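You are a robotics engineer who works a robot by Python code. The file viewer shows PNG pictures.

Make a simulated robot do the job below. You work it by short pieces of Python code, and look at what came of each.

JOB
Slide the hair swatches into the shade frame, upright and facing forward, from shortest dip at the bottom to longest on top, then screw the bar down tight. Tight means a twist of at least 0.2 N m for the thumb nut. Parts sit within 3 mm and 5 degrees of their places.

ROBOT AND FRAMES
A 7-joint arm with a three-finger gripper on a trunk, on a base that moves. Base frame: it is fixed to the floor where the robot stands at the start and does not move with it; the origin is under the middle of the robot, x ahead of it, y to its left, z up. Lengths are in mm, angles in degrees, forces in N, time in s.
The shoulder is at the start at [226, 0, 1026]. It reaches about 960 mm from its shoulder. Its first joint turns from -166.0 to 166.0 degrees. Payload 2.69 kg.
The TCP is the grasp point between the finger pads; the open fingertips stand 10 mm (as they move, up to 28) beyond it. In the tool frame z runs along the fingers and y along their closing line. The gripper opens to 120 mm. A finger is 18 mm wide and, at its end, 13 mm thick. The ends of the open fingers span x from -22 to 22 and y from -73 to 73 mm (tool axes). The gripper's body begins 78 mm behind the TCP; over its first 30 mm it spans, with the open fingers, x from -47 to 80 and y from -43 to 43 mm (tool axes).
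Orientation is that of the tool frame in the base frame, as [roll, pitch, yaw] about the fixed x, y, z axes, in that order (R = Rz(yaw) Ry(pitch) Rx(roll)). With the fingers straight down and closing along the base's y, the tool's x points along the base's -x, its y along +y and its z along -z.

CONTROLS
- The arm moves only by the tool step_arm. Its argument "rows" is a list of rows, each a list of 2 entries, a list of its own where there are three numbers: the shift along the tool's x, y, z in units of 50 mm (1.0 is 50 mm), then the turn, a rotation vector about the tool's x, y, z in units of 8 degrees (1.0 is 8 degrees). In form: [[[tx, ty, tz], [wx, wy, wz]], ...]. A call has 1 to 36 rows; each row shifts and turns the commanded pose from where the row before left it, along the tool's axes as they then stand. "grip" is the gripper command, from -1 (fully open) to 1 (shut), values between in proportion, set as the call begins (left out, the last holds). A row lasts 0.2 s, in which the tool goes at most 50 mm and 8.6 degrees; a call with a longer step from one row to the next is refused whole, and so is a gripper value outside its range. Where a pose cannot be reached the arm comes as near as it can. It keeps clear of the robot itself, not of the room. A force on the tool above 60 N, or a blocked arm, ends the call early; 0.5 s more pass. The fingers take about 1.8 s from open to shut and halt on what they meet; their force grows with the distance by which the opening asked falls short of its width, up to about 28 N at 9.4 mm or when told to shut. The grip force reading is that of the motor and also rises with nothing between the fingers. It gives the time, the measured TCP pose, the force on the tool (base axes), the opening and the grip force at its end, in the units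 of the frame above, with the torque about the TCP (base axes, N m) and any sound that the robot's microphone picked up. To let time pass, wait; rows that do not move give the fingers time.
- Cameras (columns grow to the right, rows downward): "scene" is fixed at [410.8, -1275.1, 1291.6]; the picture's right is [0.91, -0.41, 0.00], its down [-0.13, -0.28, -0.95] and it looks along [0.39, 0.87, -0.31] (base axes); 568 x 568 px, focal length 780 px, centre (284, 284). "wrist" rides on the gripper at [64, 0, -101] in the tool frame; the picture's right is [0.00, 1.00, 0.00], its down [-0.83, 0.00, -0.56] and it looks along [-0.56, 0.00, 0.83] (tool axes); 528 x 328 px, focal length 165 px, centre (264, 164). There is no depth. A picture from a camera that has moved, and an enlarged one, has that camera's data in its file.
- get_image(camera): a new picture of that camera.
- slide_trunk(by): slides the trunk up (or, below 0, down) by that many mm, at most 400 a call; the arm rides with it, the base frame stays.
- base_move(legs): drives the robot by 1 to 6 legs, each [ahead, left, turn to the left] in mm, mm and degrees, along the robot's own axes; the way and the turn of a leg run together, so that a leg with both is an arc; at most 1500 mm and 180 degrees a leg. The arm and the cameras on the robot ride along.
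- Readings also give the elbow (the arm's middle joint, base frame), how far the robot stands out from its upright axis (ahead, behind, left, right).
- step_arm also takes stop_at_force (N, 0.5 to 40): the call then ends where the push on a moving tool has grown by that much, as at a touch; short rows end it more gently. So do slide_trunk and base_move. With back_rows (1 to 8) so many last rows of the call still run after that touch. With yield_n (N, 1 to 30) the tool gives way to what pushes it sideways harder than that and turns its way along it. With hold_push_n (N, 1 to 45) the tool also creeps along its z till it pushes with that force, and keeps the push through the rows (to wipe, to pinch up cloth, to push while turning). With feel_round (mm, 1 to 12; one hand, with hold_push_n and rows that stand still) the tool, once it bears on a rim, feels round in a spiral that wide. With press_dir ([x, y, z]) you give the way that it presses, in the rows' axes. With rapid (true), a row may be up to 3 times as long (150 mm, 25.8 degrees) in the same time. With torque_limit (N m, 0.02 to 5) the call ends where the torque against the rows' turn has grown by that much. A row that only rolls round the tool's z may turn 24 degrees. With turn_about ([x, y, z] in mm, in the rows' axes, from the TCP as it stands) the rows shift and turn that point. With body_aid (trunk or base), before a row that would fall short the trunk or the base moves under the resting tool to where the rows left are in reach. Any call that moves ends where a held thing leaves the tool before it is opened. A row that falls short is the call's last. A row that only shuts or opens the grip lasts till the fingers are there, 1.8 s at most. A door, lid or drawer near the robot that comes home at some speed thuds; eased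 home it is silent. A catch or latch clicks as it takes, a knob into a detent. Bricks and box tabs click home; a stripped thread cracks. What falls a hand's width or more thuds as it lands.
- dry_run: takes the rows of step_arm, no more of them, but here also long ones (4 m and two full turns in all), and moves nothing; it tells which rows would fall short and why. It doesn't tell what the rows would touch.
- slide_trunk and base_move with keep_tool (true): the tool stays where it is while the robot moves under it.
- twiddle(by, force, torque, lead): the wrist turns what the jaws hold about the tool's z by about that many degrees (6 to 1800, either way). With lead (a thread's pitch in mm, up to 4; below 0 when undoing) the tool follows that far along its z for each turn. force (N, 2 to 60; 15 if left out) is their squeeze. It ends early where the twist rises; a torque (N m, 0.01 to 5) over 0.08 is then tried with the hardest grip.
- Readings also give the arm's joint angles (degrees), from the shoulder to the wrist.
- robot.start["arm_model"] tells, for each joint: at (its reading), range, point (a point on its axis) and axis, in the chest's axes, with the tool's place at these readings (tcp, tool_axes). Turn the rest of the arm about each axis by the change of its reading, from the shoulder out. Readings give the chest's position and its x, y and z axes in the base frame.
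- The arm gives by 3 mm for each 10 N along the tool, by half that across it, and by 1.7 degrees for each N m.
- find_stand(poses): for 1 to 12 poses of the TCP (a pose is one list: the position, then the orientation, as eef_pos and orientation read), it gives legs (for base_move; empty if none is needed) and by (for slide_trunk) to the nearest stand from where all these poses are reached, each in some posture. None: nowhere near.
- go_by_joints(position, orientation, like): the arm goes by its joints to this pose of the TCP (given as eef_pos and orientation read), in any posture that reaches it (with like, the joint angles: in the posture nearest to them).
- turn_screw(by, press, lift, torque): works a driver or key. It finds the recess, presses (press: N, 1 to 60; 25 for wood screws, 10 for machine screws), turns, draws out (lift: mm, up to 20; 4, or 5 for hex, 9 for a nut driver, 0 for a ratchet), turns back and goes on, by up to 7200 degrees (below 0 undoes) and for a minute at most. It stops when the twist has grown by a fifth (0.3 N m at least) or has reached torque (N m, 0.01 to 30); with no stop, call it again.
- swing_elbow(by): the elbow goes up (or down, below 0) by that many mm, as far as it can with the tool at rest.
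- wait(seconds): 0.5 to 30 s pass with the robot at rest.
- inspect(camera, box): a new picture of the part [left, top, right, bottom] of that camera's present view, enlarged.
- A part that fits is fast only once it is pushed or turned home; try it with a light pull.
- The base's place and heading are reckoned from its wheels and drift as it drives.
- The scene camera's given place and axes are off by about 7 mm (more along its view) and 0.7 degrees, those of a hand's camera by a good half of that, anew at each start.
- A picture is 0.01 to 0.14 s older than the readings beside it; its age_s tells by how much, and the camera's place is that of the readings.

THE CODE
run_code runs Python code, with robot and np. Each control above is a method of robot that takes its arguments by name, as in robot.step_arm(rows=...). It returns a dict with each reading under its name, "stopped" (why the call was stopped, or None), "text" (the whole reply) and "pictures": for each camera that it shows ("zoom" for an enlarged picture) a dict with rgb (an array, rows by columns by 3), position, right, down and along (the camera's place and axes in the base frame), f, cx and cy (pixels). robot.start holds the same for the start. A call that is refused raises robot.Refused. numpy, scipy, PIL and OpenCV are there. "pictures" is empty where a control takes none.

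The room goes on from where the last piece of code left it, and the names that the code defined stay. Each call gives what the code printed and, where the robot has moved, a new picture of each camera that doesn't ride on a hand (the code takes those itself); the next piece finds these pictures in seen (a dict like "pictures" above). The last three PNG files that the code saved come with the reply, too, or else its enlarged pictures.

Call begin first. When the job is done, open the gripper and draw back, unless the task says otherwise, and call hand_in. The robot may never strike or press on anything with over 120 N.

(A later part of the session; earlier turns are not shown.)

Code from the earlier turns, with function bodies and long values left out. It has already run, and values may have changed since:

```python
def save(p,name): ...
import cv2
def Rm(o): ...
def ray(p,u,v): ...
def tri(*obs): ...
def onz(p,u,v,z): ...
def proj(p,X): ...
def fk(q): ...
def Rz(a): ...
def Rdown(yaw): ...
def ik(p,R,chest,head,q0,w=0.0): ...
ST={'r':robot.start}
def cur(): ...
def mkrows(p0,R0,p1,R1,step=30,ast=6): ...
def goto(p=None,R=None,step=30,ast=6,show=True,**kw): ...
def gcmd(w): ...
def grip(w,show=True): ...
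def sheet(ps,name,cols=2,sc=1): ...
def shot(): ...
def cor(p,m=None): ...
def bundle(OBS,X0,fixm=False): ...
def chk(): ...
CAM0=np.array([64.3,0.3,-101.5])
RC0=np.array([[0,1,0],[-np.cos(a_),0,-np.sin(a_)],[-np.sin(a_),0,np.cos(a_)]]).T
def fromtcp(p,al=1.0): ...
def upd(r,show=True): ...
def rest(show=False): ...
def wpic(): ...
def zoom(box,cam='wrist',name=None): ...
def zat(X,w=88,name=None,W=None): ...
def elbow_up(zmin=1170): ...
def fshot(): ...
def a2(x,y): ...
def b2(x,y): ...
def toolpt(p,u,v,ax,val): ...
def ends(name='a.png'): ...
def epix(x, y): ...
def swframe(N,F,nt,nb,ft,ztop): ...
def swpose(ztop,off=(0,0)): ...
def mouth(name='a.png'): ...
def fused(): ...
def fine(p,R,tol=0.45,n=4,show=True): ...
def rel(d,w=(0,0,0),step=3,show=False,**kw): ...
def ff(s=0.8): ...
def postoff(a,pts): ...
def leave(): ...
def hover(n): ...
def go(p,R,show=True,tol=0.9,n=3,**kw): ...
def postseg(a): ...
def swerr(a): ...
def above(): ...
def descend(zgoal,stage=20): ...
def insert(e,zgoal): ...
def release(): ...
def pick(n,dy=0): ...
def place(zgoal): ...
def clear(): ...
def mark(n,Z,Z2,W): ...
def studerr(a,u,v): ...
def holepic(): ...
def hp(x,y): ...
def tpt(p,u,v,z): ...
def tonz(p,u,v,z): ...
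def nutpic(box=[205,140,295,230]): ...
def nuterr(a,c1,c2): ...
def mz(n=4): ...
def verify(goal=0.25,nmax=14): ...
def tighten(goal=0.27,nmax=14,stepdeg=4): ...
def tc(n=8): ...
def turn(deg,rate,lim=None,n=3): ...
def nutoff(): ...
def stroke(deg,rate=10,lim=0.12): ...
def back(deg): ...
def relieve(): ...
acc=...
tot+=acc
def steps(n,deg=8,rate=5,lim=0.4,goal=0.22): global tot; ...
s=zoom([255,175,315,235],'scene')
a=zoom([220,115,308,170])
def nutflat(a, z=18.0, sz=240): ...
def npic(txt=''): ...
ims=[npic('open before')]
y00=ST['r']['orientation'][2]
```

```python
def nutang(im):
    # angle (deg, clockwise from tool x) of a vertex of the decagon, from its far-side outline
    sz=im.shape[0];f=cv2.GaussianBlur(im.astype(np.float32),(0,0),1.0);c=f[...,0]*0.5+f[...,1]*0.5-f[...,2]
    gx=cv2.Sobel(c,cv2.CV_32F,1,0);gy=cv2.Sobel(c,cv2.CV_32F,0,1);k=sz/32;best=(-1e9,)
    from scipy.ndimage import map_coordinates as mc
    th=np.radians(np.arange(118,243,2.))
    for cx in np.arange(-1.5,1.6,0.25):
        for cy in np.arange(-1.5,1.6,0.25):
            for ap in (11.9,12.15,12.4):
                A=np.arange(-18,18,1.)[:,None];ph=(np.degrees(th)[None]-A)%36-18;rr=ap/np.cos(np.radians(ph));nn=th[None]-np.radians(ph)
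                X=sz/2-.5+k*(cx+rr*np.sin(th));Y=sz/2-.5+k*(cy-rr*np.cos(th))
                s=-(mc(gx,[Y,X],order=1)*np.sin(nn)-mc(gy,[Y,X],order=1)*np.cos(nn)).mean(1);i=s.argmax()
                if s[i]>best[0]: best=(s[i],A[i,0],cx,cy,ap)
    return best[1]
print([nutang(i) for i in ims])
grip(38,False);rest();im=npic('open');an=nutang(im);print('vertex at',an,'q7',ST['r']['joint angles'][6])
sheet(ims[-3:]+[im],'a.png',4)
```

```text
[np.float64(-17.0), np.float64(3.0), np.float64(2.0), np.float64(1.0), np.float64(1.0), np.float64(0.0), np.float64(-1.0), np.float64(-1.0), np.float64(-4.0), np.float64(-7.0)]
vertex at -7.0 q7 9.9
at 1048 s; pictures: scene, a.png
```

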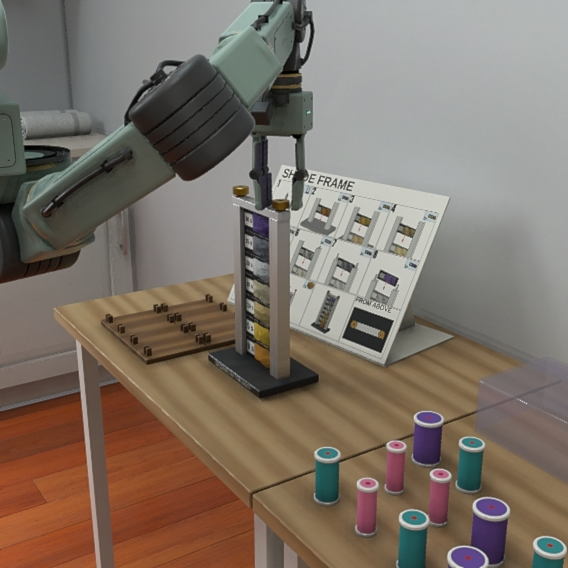

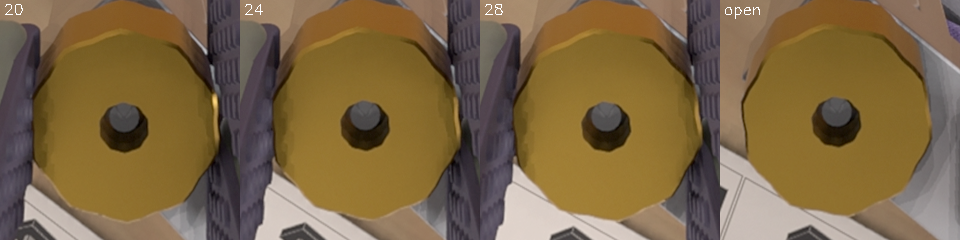

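```python
def roll(d):
    k=max(1,int(np.ceil(abs(d)/10)));upd(robot.step_arm(rows=[[[0,0,0],[0,0,d/k/8]]]*k),False);rest()
def regrip():
    grip(38,False);rest();an=nutang(npic());roll(an-3);elbow_up(1160);grip(0,False);return nutang(npic())
def snug(maxdeg,goal=0.2,rate=2,deg=5):
    an=regrip();done=0;ims=[npic('0')]
    for i in range(24):
        y0=ST['r']['orientation'][2];k=int(round(deg/rate/0.2))
        r=robot.step_arm(rows=[[[0,0,0],[0,0,deg/k/8]]]*k,torque_limit=0.4);upd(r,False);md=r['moment'][2];o=[]
        for j in range(3): rest();o.append(ST['r']['moment'][2])
        im=npic();a2=nutang(im);d=-((ST['r']['orientation'][2]-y0+180)%360-180);done+=d+(a2-an+18)%36-18;an=a2
        print('nut',round(done,1),'rel',an,'end',md,'rest',o,'F',ST['r']['mean force'],'w',ST['r']['grip_width']);ims.append(im)
        if r['stopped'] or done>=maxdeg or np.mean(o)>=goal or 'crack' in r['text']: break
        if an<-3: an=regrip()
    sheet(ims[-10:],'a.png',5);return done
d2=snug(35)
```

```text
nut 1.1 rel 1.0 end 0.23 rest [0.12, 0.11, 0.06] F [1.74, -3.81, 0.28] w 25.0
nut 3.8 rel -1.0 end 0.2 rest [0.11, 0.1, 0.14] F [2.52, -4.03, 2.93] w 24.4
nut 8.8 rel -1.0 end 0.23 rest [0.15, 0.11, 0.1] F [2.09, -1.08, 0.21] w 25.1
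nut 13.1 rel -2.0 end 0.2 rest [0.12, 0.1, 0.08] F [1.39, -3.51, 0.55] w 25.1
nut 16.0 rel -4.0 end 0.19 rest [0.23, 0.12, 0.14] F [-0.43, -2.71, 2.49] w 25.1
nut 16.0 rel -1.0 end 0.16 rest [0.06, 0.02, 0.01] F [4.25, 2.04, 0.33] w 24.5
nut 17.7 rel -4.0 end 0.13 rest [0.12, 0.08, 0.11] F [3.63, 1.92, -0.06] w 24.5
nut 19.4 rel 0.0 end 0.16 rest [0.1, 0.1, 0.11] F [-1.34, 0.07, -3.41] w 24.2
nut 23.3 rel -1.0 end 0.23 rest [0.13, 0.11, 0.11] F [-2.11, -3.1, -2.1] w 24.9
nut 26.6 rel -3.0 end 0.17 rest [0.12, 0.05, 0.1] F [2.13, -1.24, -2.87] w 24.9
nut 28.7 rel -6.0 end 0.22 rest [0.11, 0.13, 0.15] F [2.22, -1.4, -2.4] w 24.9
nut 30.4 rel 0.0 end 0.28 rest [0.16, 0.13, 0.16] F [0.47, -0.42, 2.66] w 24.7
nut 32.7 rel -3.0 end 0.27 rest [0.2, 0.17, 0.14] F [3.45, -1.72, 3.06] w 24.7
nut 35.5 rel -5.0 end 0.22 rest [0.15, 0.12, 0.08] F [-0.81, -2.91, 0.12] w 24.7
at 1135 s; pictures: scene, a.png
```

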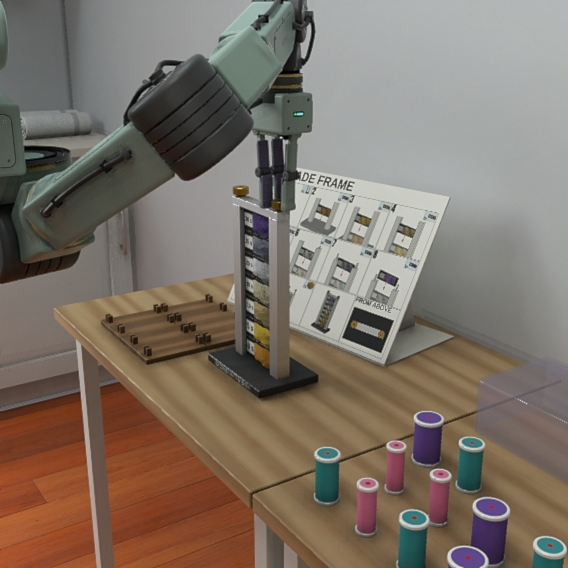

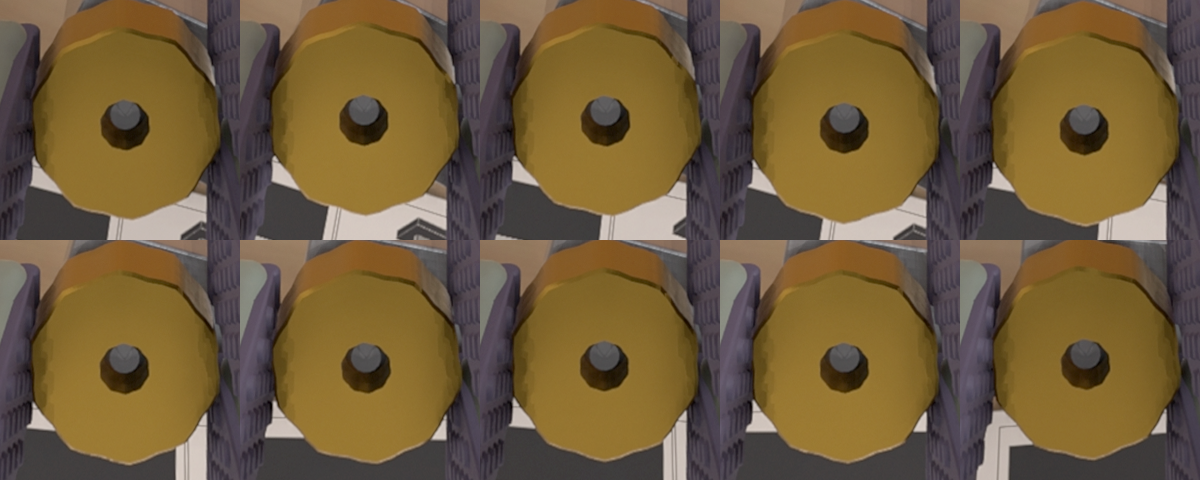

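```python
grip(38,False);rest();an=nutang(npic());roll(an-2);elbow_up(1180);rest(True)
i0=npic('before');a0=nutang(i0);y0=ST['r']['orientation'][2]
r=robot.twiddle(by=70,lead=1,force=28,torque=0.38);upd(r);rest(True)
i1=npic('after');a1=nutang(i1);d=-((ST['r']['orientation'][2]-y0+180)%360-180)
print('tool turned',d,'vertex',a0,a1,'nut turned (mod 36)',(d+a1-a0)%36)
s=zoom([215,165,305,255],'scene');sheet([np.vstack([i0,i1]),s],'a.png',2)
```

```text
t 1137.5 p [854.1, -264.2, 1063.0] o [-179.8, 0.1, -160.9] F [-0.8, -0.2, 0.7] M [-0.01, 0.02, 0.02] w 37.9 ff 0.0 el [640.4, -539.7, 1197.2] stop None
    ['mean force: [0.1, -0.31, -0.02]']
t 1158.8 p [852.6, -264.7, 1064.1] o [-179.7, -0.2, -129.8] F [-0.2, -0.7, 0.5] M [-0.03, 0.01, 0.0] w 38.0 ff 0.0 el [672.8, -544.4, 1155.4] stop the twist at the wrist rose to the torque asked for
    ['mean force: [0.17, -0.06, -0.13]', 'fingers rolled: 57.0', 'strokes: 2', 'stopped: the twist at the wrist rose to the torque asked for']
t 1159.3 p [852.6, -264.7, 1064.1] o [-179.7, -0.2, -129.8] F [-0.2, -0.1, 0.3] M [0.05, 0.03, -0.05] w 38.0 ff 0.1 el [672.8, -544.4, 1155.4] stop None
    ['mean force: [-0.17, -0.39, 0.06]']
tool turned -31.099999999999994 vertex 1.0 -1.0 nut turned (mod 36) 2.9000000000000057
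at 1159 s; pictures: scene, a.png
```

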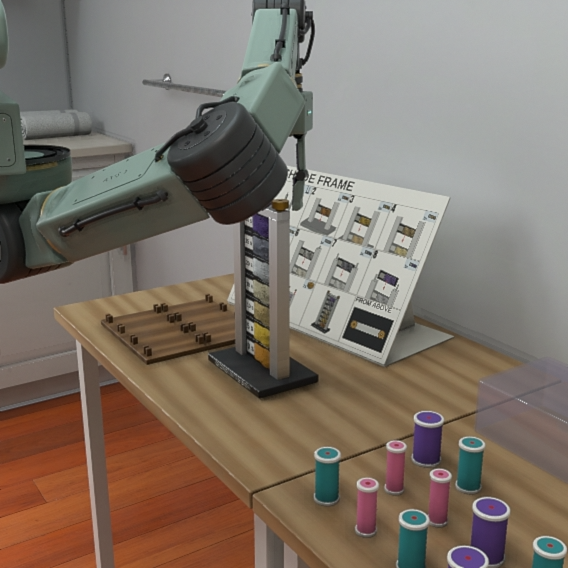

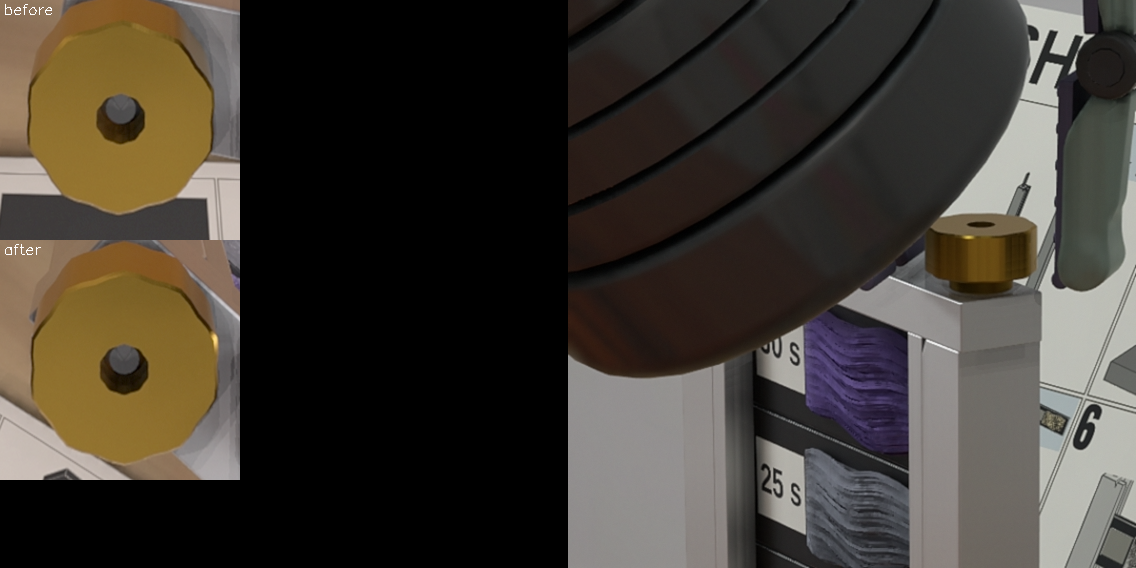

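```python
p,R=cur();goto([p[0],p[1],1092],R,show=False);elbow_up(1185)
NL=np.array([835.9,-147.6])
go([*NL,1090],Rdown(20),n=1)
go([*NL,1064],Rdown(20),n=1,step=6);elbow_up(1185);rest(True);print(ST['r']['joint angles'])
i0=npic('left');print(nutang(i0))
s=zoom([205,155,305,255],'scene');sheet([np.vstack([i0,i1]),s],'a.png',2)
```

```text
go [[0.0, 2.2, -3.0], [0.6, -1.7, 0.8]] [-180.0, -0.1, -160.1] el [722.3, -467.7, 1210.1] F [0.16, -0.26, -0.24]
go [[-1.5, 1.9, -1.9], [-1.1, 0.6, 0.9]] [179.9, 0.1, -159.9] el [727.3, -473.9, 1196.8] F [-0.07, 0.21, 0.12]
t 1167.5 p [837.0, -148.3, 1063.1] o [179.9, 0.1, -159.9] F [0.7, 0.2, -0.6] M [0.0, 0.0, 0.03] w 38.0 ff 0.1 el [727.3, -473.9, 1196.8] stop None
    ['mean force: [0.32, 0.46, 0.0]']
[50.2, 115.6, -60.5, 114.7, 126.3, -102.7, 55.8]
10.0
at 1167 s; pictures: scene, a.png
```

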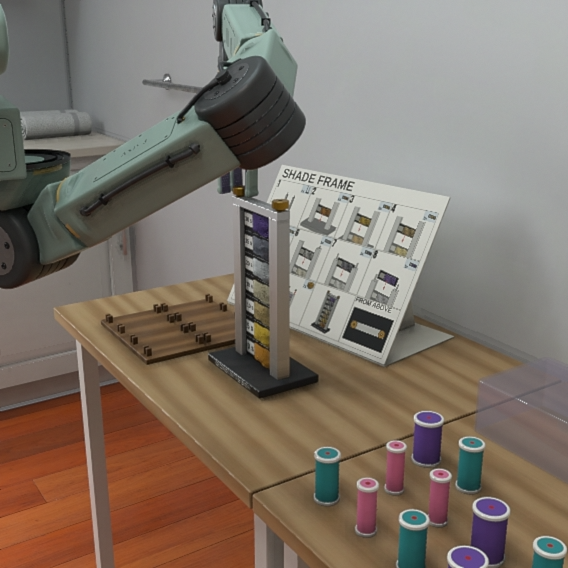

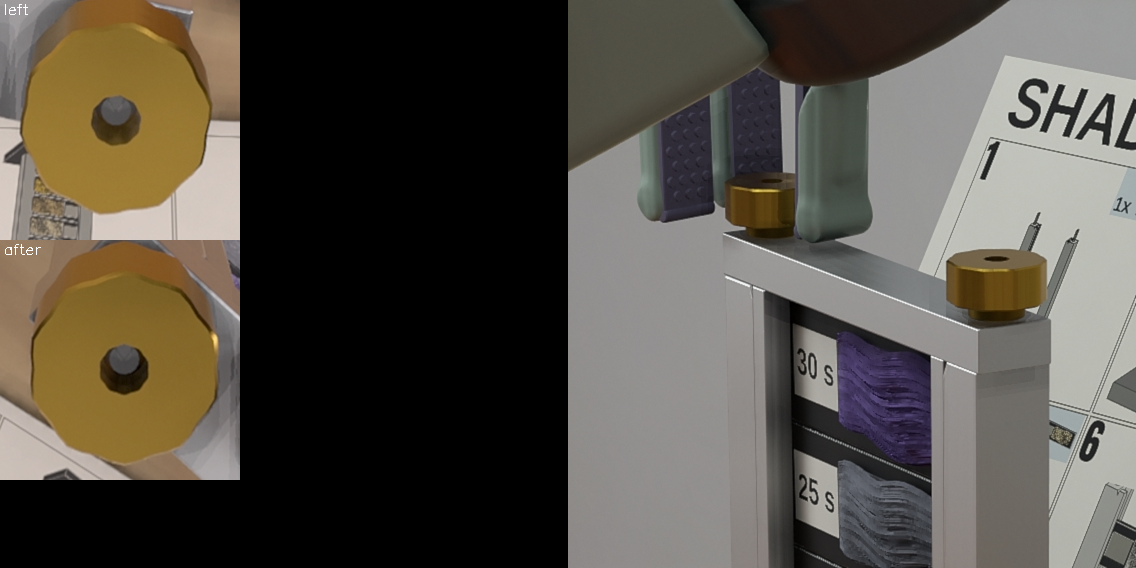

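```python
rel(cur()[1]@[0,-0.9,0]);roll(8)
i0=npic('before');a0=nutang(i0);y0=ST['r']['orientation'][2]
r=robot.twiddle(by=100,lead=1,force=28,torque=0.38);upd(r);rest(True)
i1=npic('after');a1=nutang(i1);d=-((ST['r']['orientation'][2]-y0+180)%360-180)
print('tool turned',d,'vertex',a0,a1,'nut turned (mod 36)',(d+a1-a0)%36)
s=zoom([205,155,305,255],'scene');sheet([np.vstack([i0,i1]),s],'a.png',2)
```

```text
t 1181.7 p [836.3, -148.6, 1063.6] o [179.7, 0.0, -175.6] F [-0.4, -1.3, -0.5] M [0.0, -0.02, 0.0] w 38.0 ff 0.1 el [725.4, -477.7, 1194.0] stop the twist at the wrist rose to the torque asked for
    ['mean force: [0.07, 0.02, -0.09]', 'fingers rolled: 30.0', 'strokes: 2', 'stopped: the twist at the wrist rose to the torque asked for']
t 1182.2 p [836.3, -148.6, 1063.6] o [179.7, 0.0, -175.6] F [-0.2, 0.1, 0.7] M [0.01, -0.03, 0.01] w 38.0 ff 0.0 el [725.4, -477.7, 1194.0] stop None
    ['mean force: [-0.53, 0.18, -0.01]']
tool turned 7.900000000000006 vertex 1.0 -3.0 nut turned (mod 36) 3.9000000000000057
at 1182 s; pictures: scene, a.png
```

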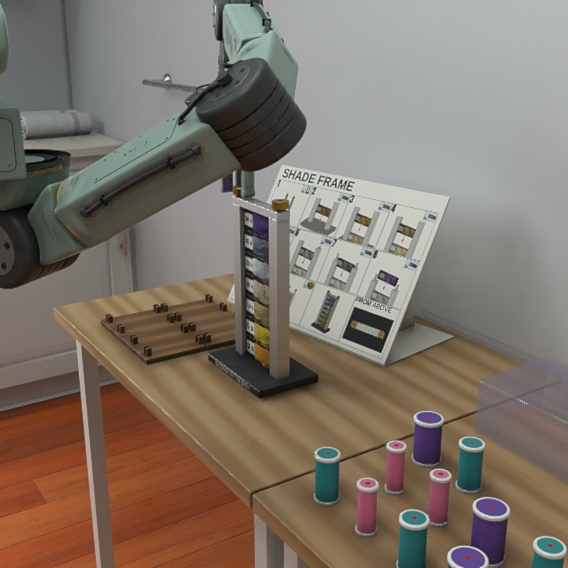

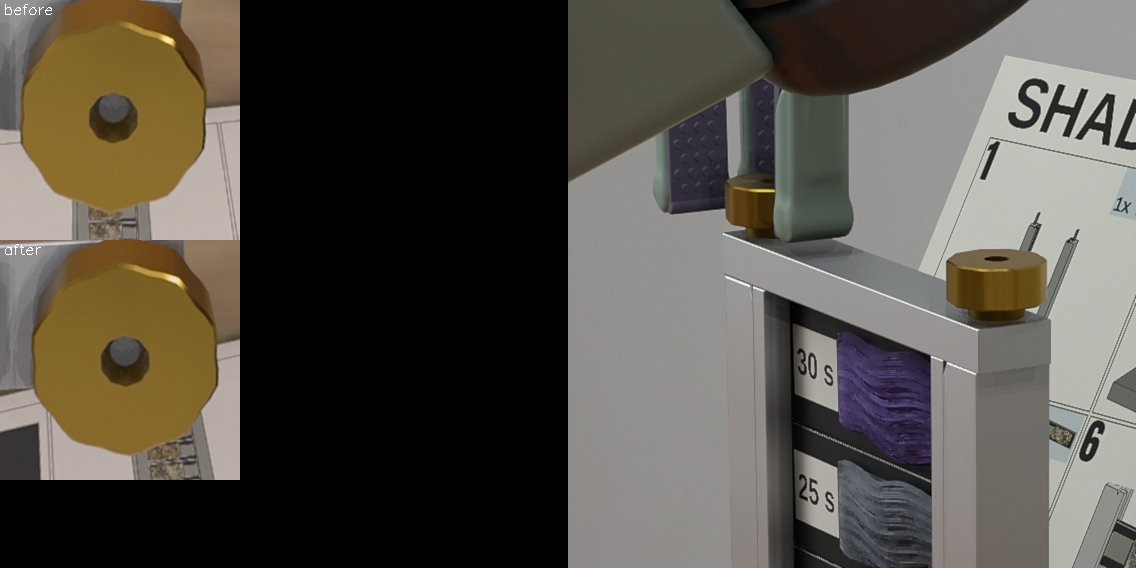

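```python
p,R=cur();goto([p[0],p[1],1100],R,show=False);elbow_up(1185)
go([740,-330,1100],Rdown(30),n=0,grip=-1);elbow_up(1185)
W=wpic()
r=upd(robot.base_move(legs=[[-170,60,0]]));rest(True)
s=zoom([170,170,400,400],'scene');s2=zoom([210,175,320,285],'scene');s3=zoom([210,280,320,390],'scene')
sheet([s,W],'a.png',2);sheet([s2,s3],'b.png',2)
```

```text
go [[0.3, 1.4, -1.5]] [-179.8, 0.1, -149.7] el [536.6, -579.0, 1171.5] F [-0.11, 0.14, -0.07]
    ['out of reach, approached as far as the arm can: row 1']
t 1187.8 p [571.7, -271.8, 1101.7] o [-179.7, 0.1, -149.5] F [-0.2, -0.1, 0.8] M [-0.01, 0.02, -0.01] w 120.1 ff 0.1 el [368.6, -518.9, 1173.8] stop None
t 1188.3 p [571.5, -271.6, 1101.5] o [-179.8, 0.1, -149.5] F [0.2, 0.5, 0.1] M [-0.02, 0.02, -0.02] w 120.1 ff 0.0 el [368.0, -520.6, 1173.5] stop None
    ['mean force: [0.21, 0.73, -0.23]']
at 1188 s; pictures: scene, a.png, b.png
```

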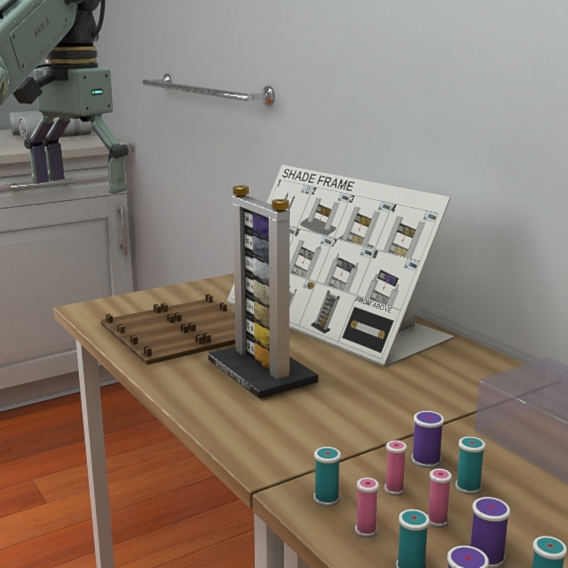

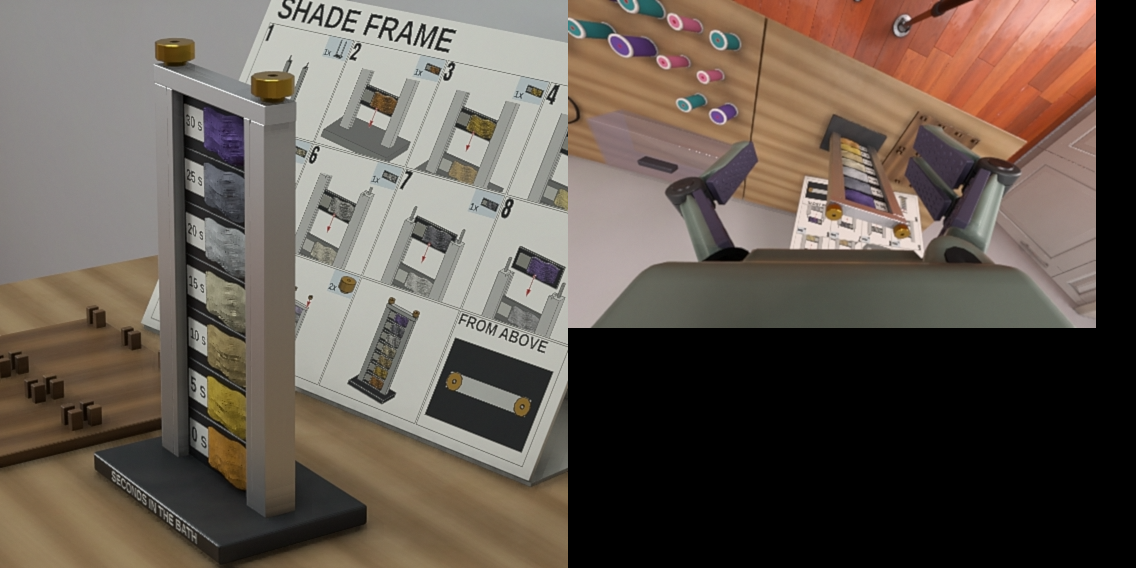

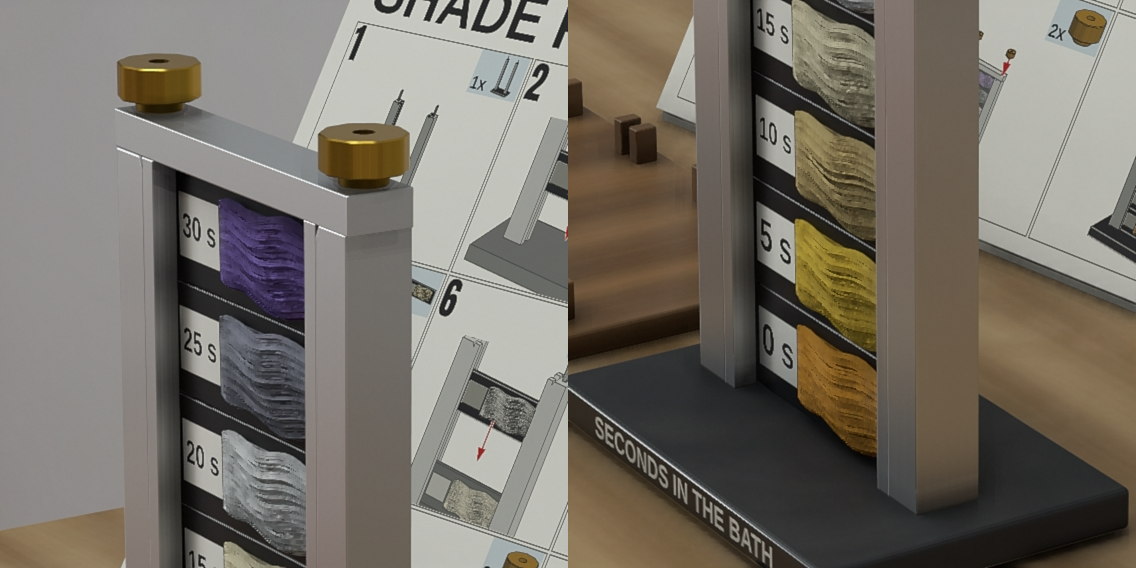

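Request:
hand_in()

```text
Handed in.
```

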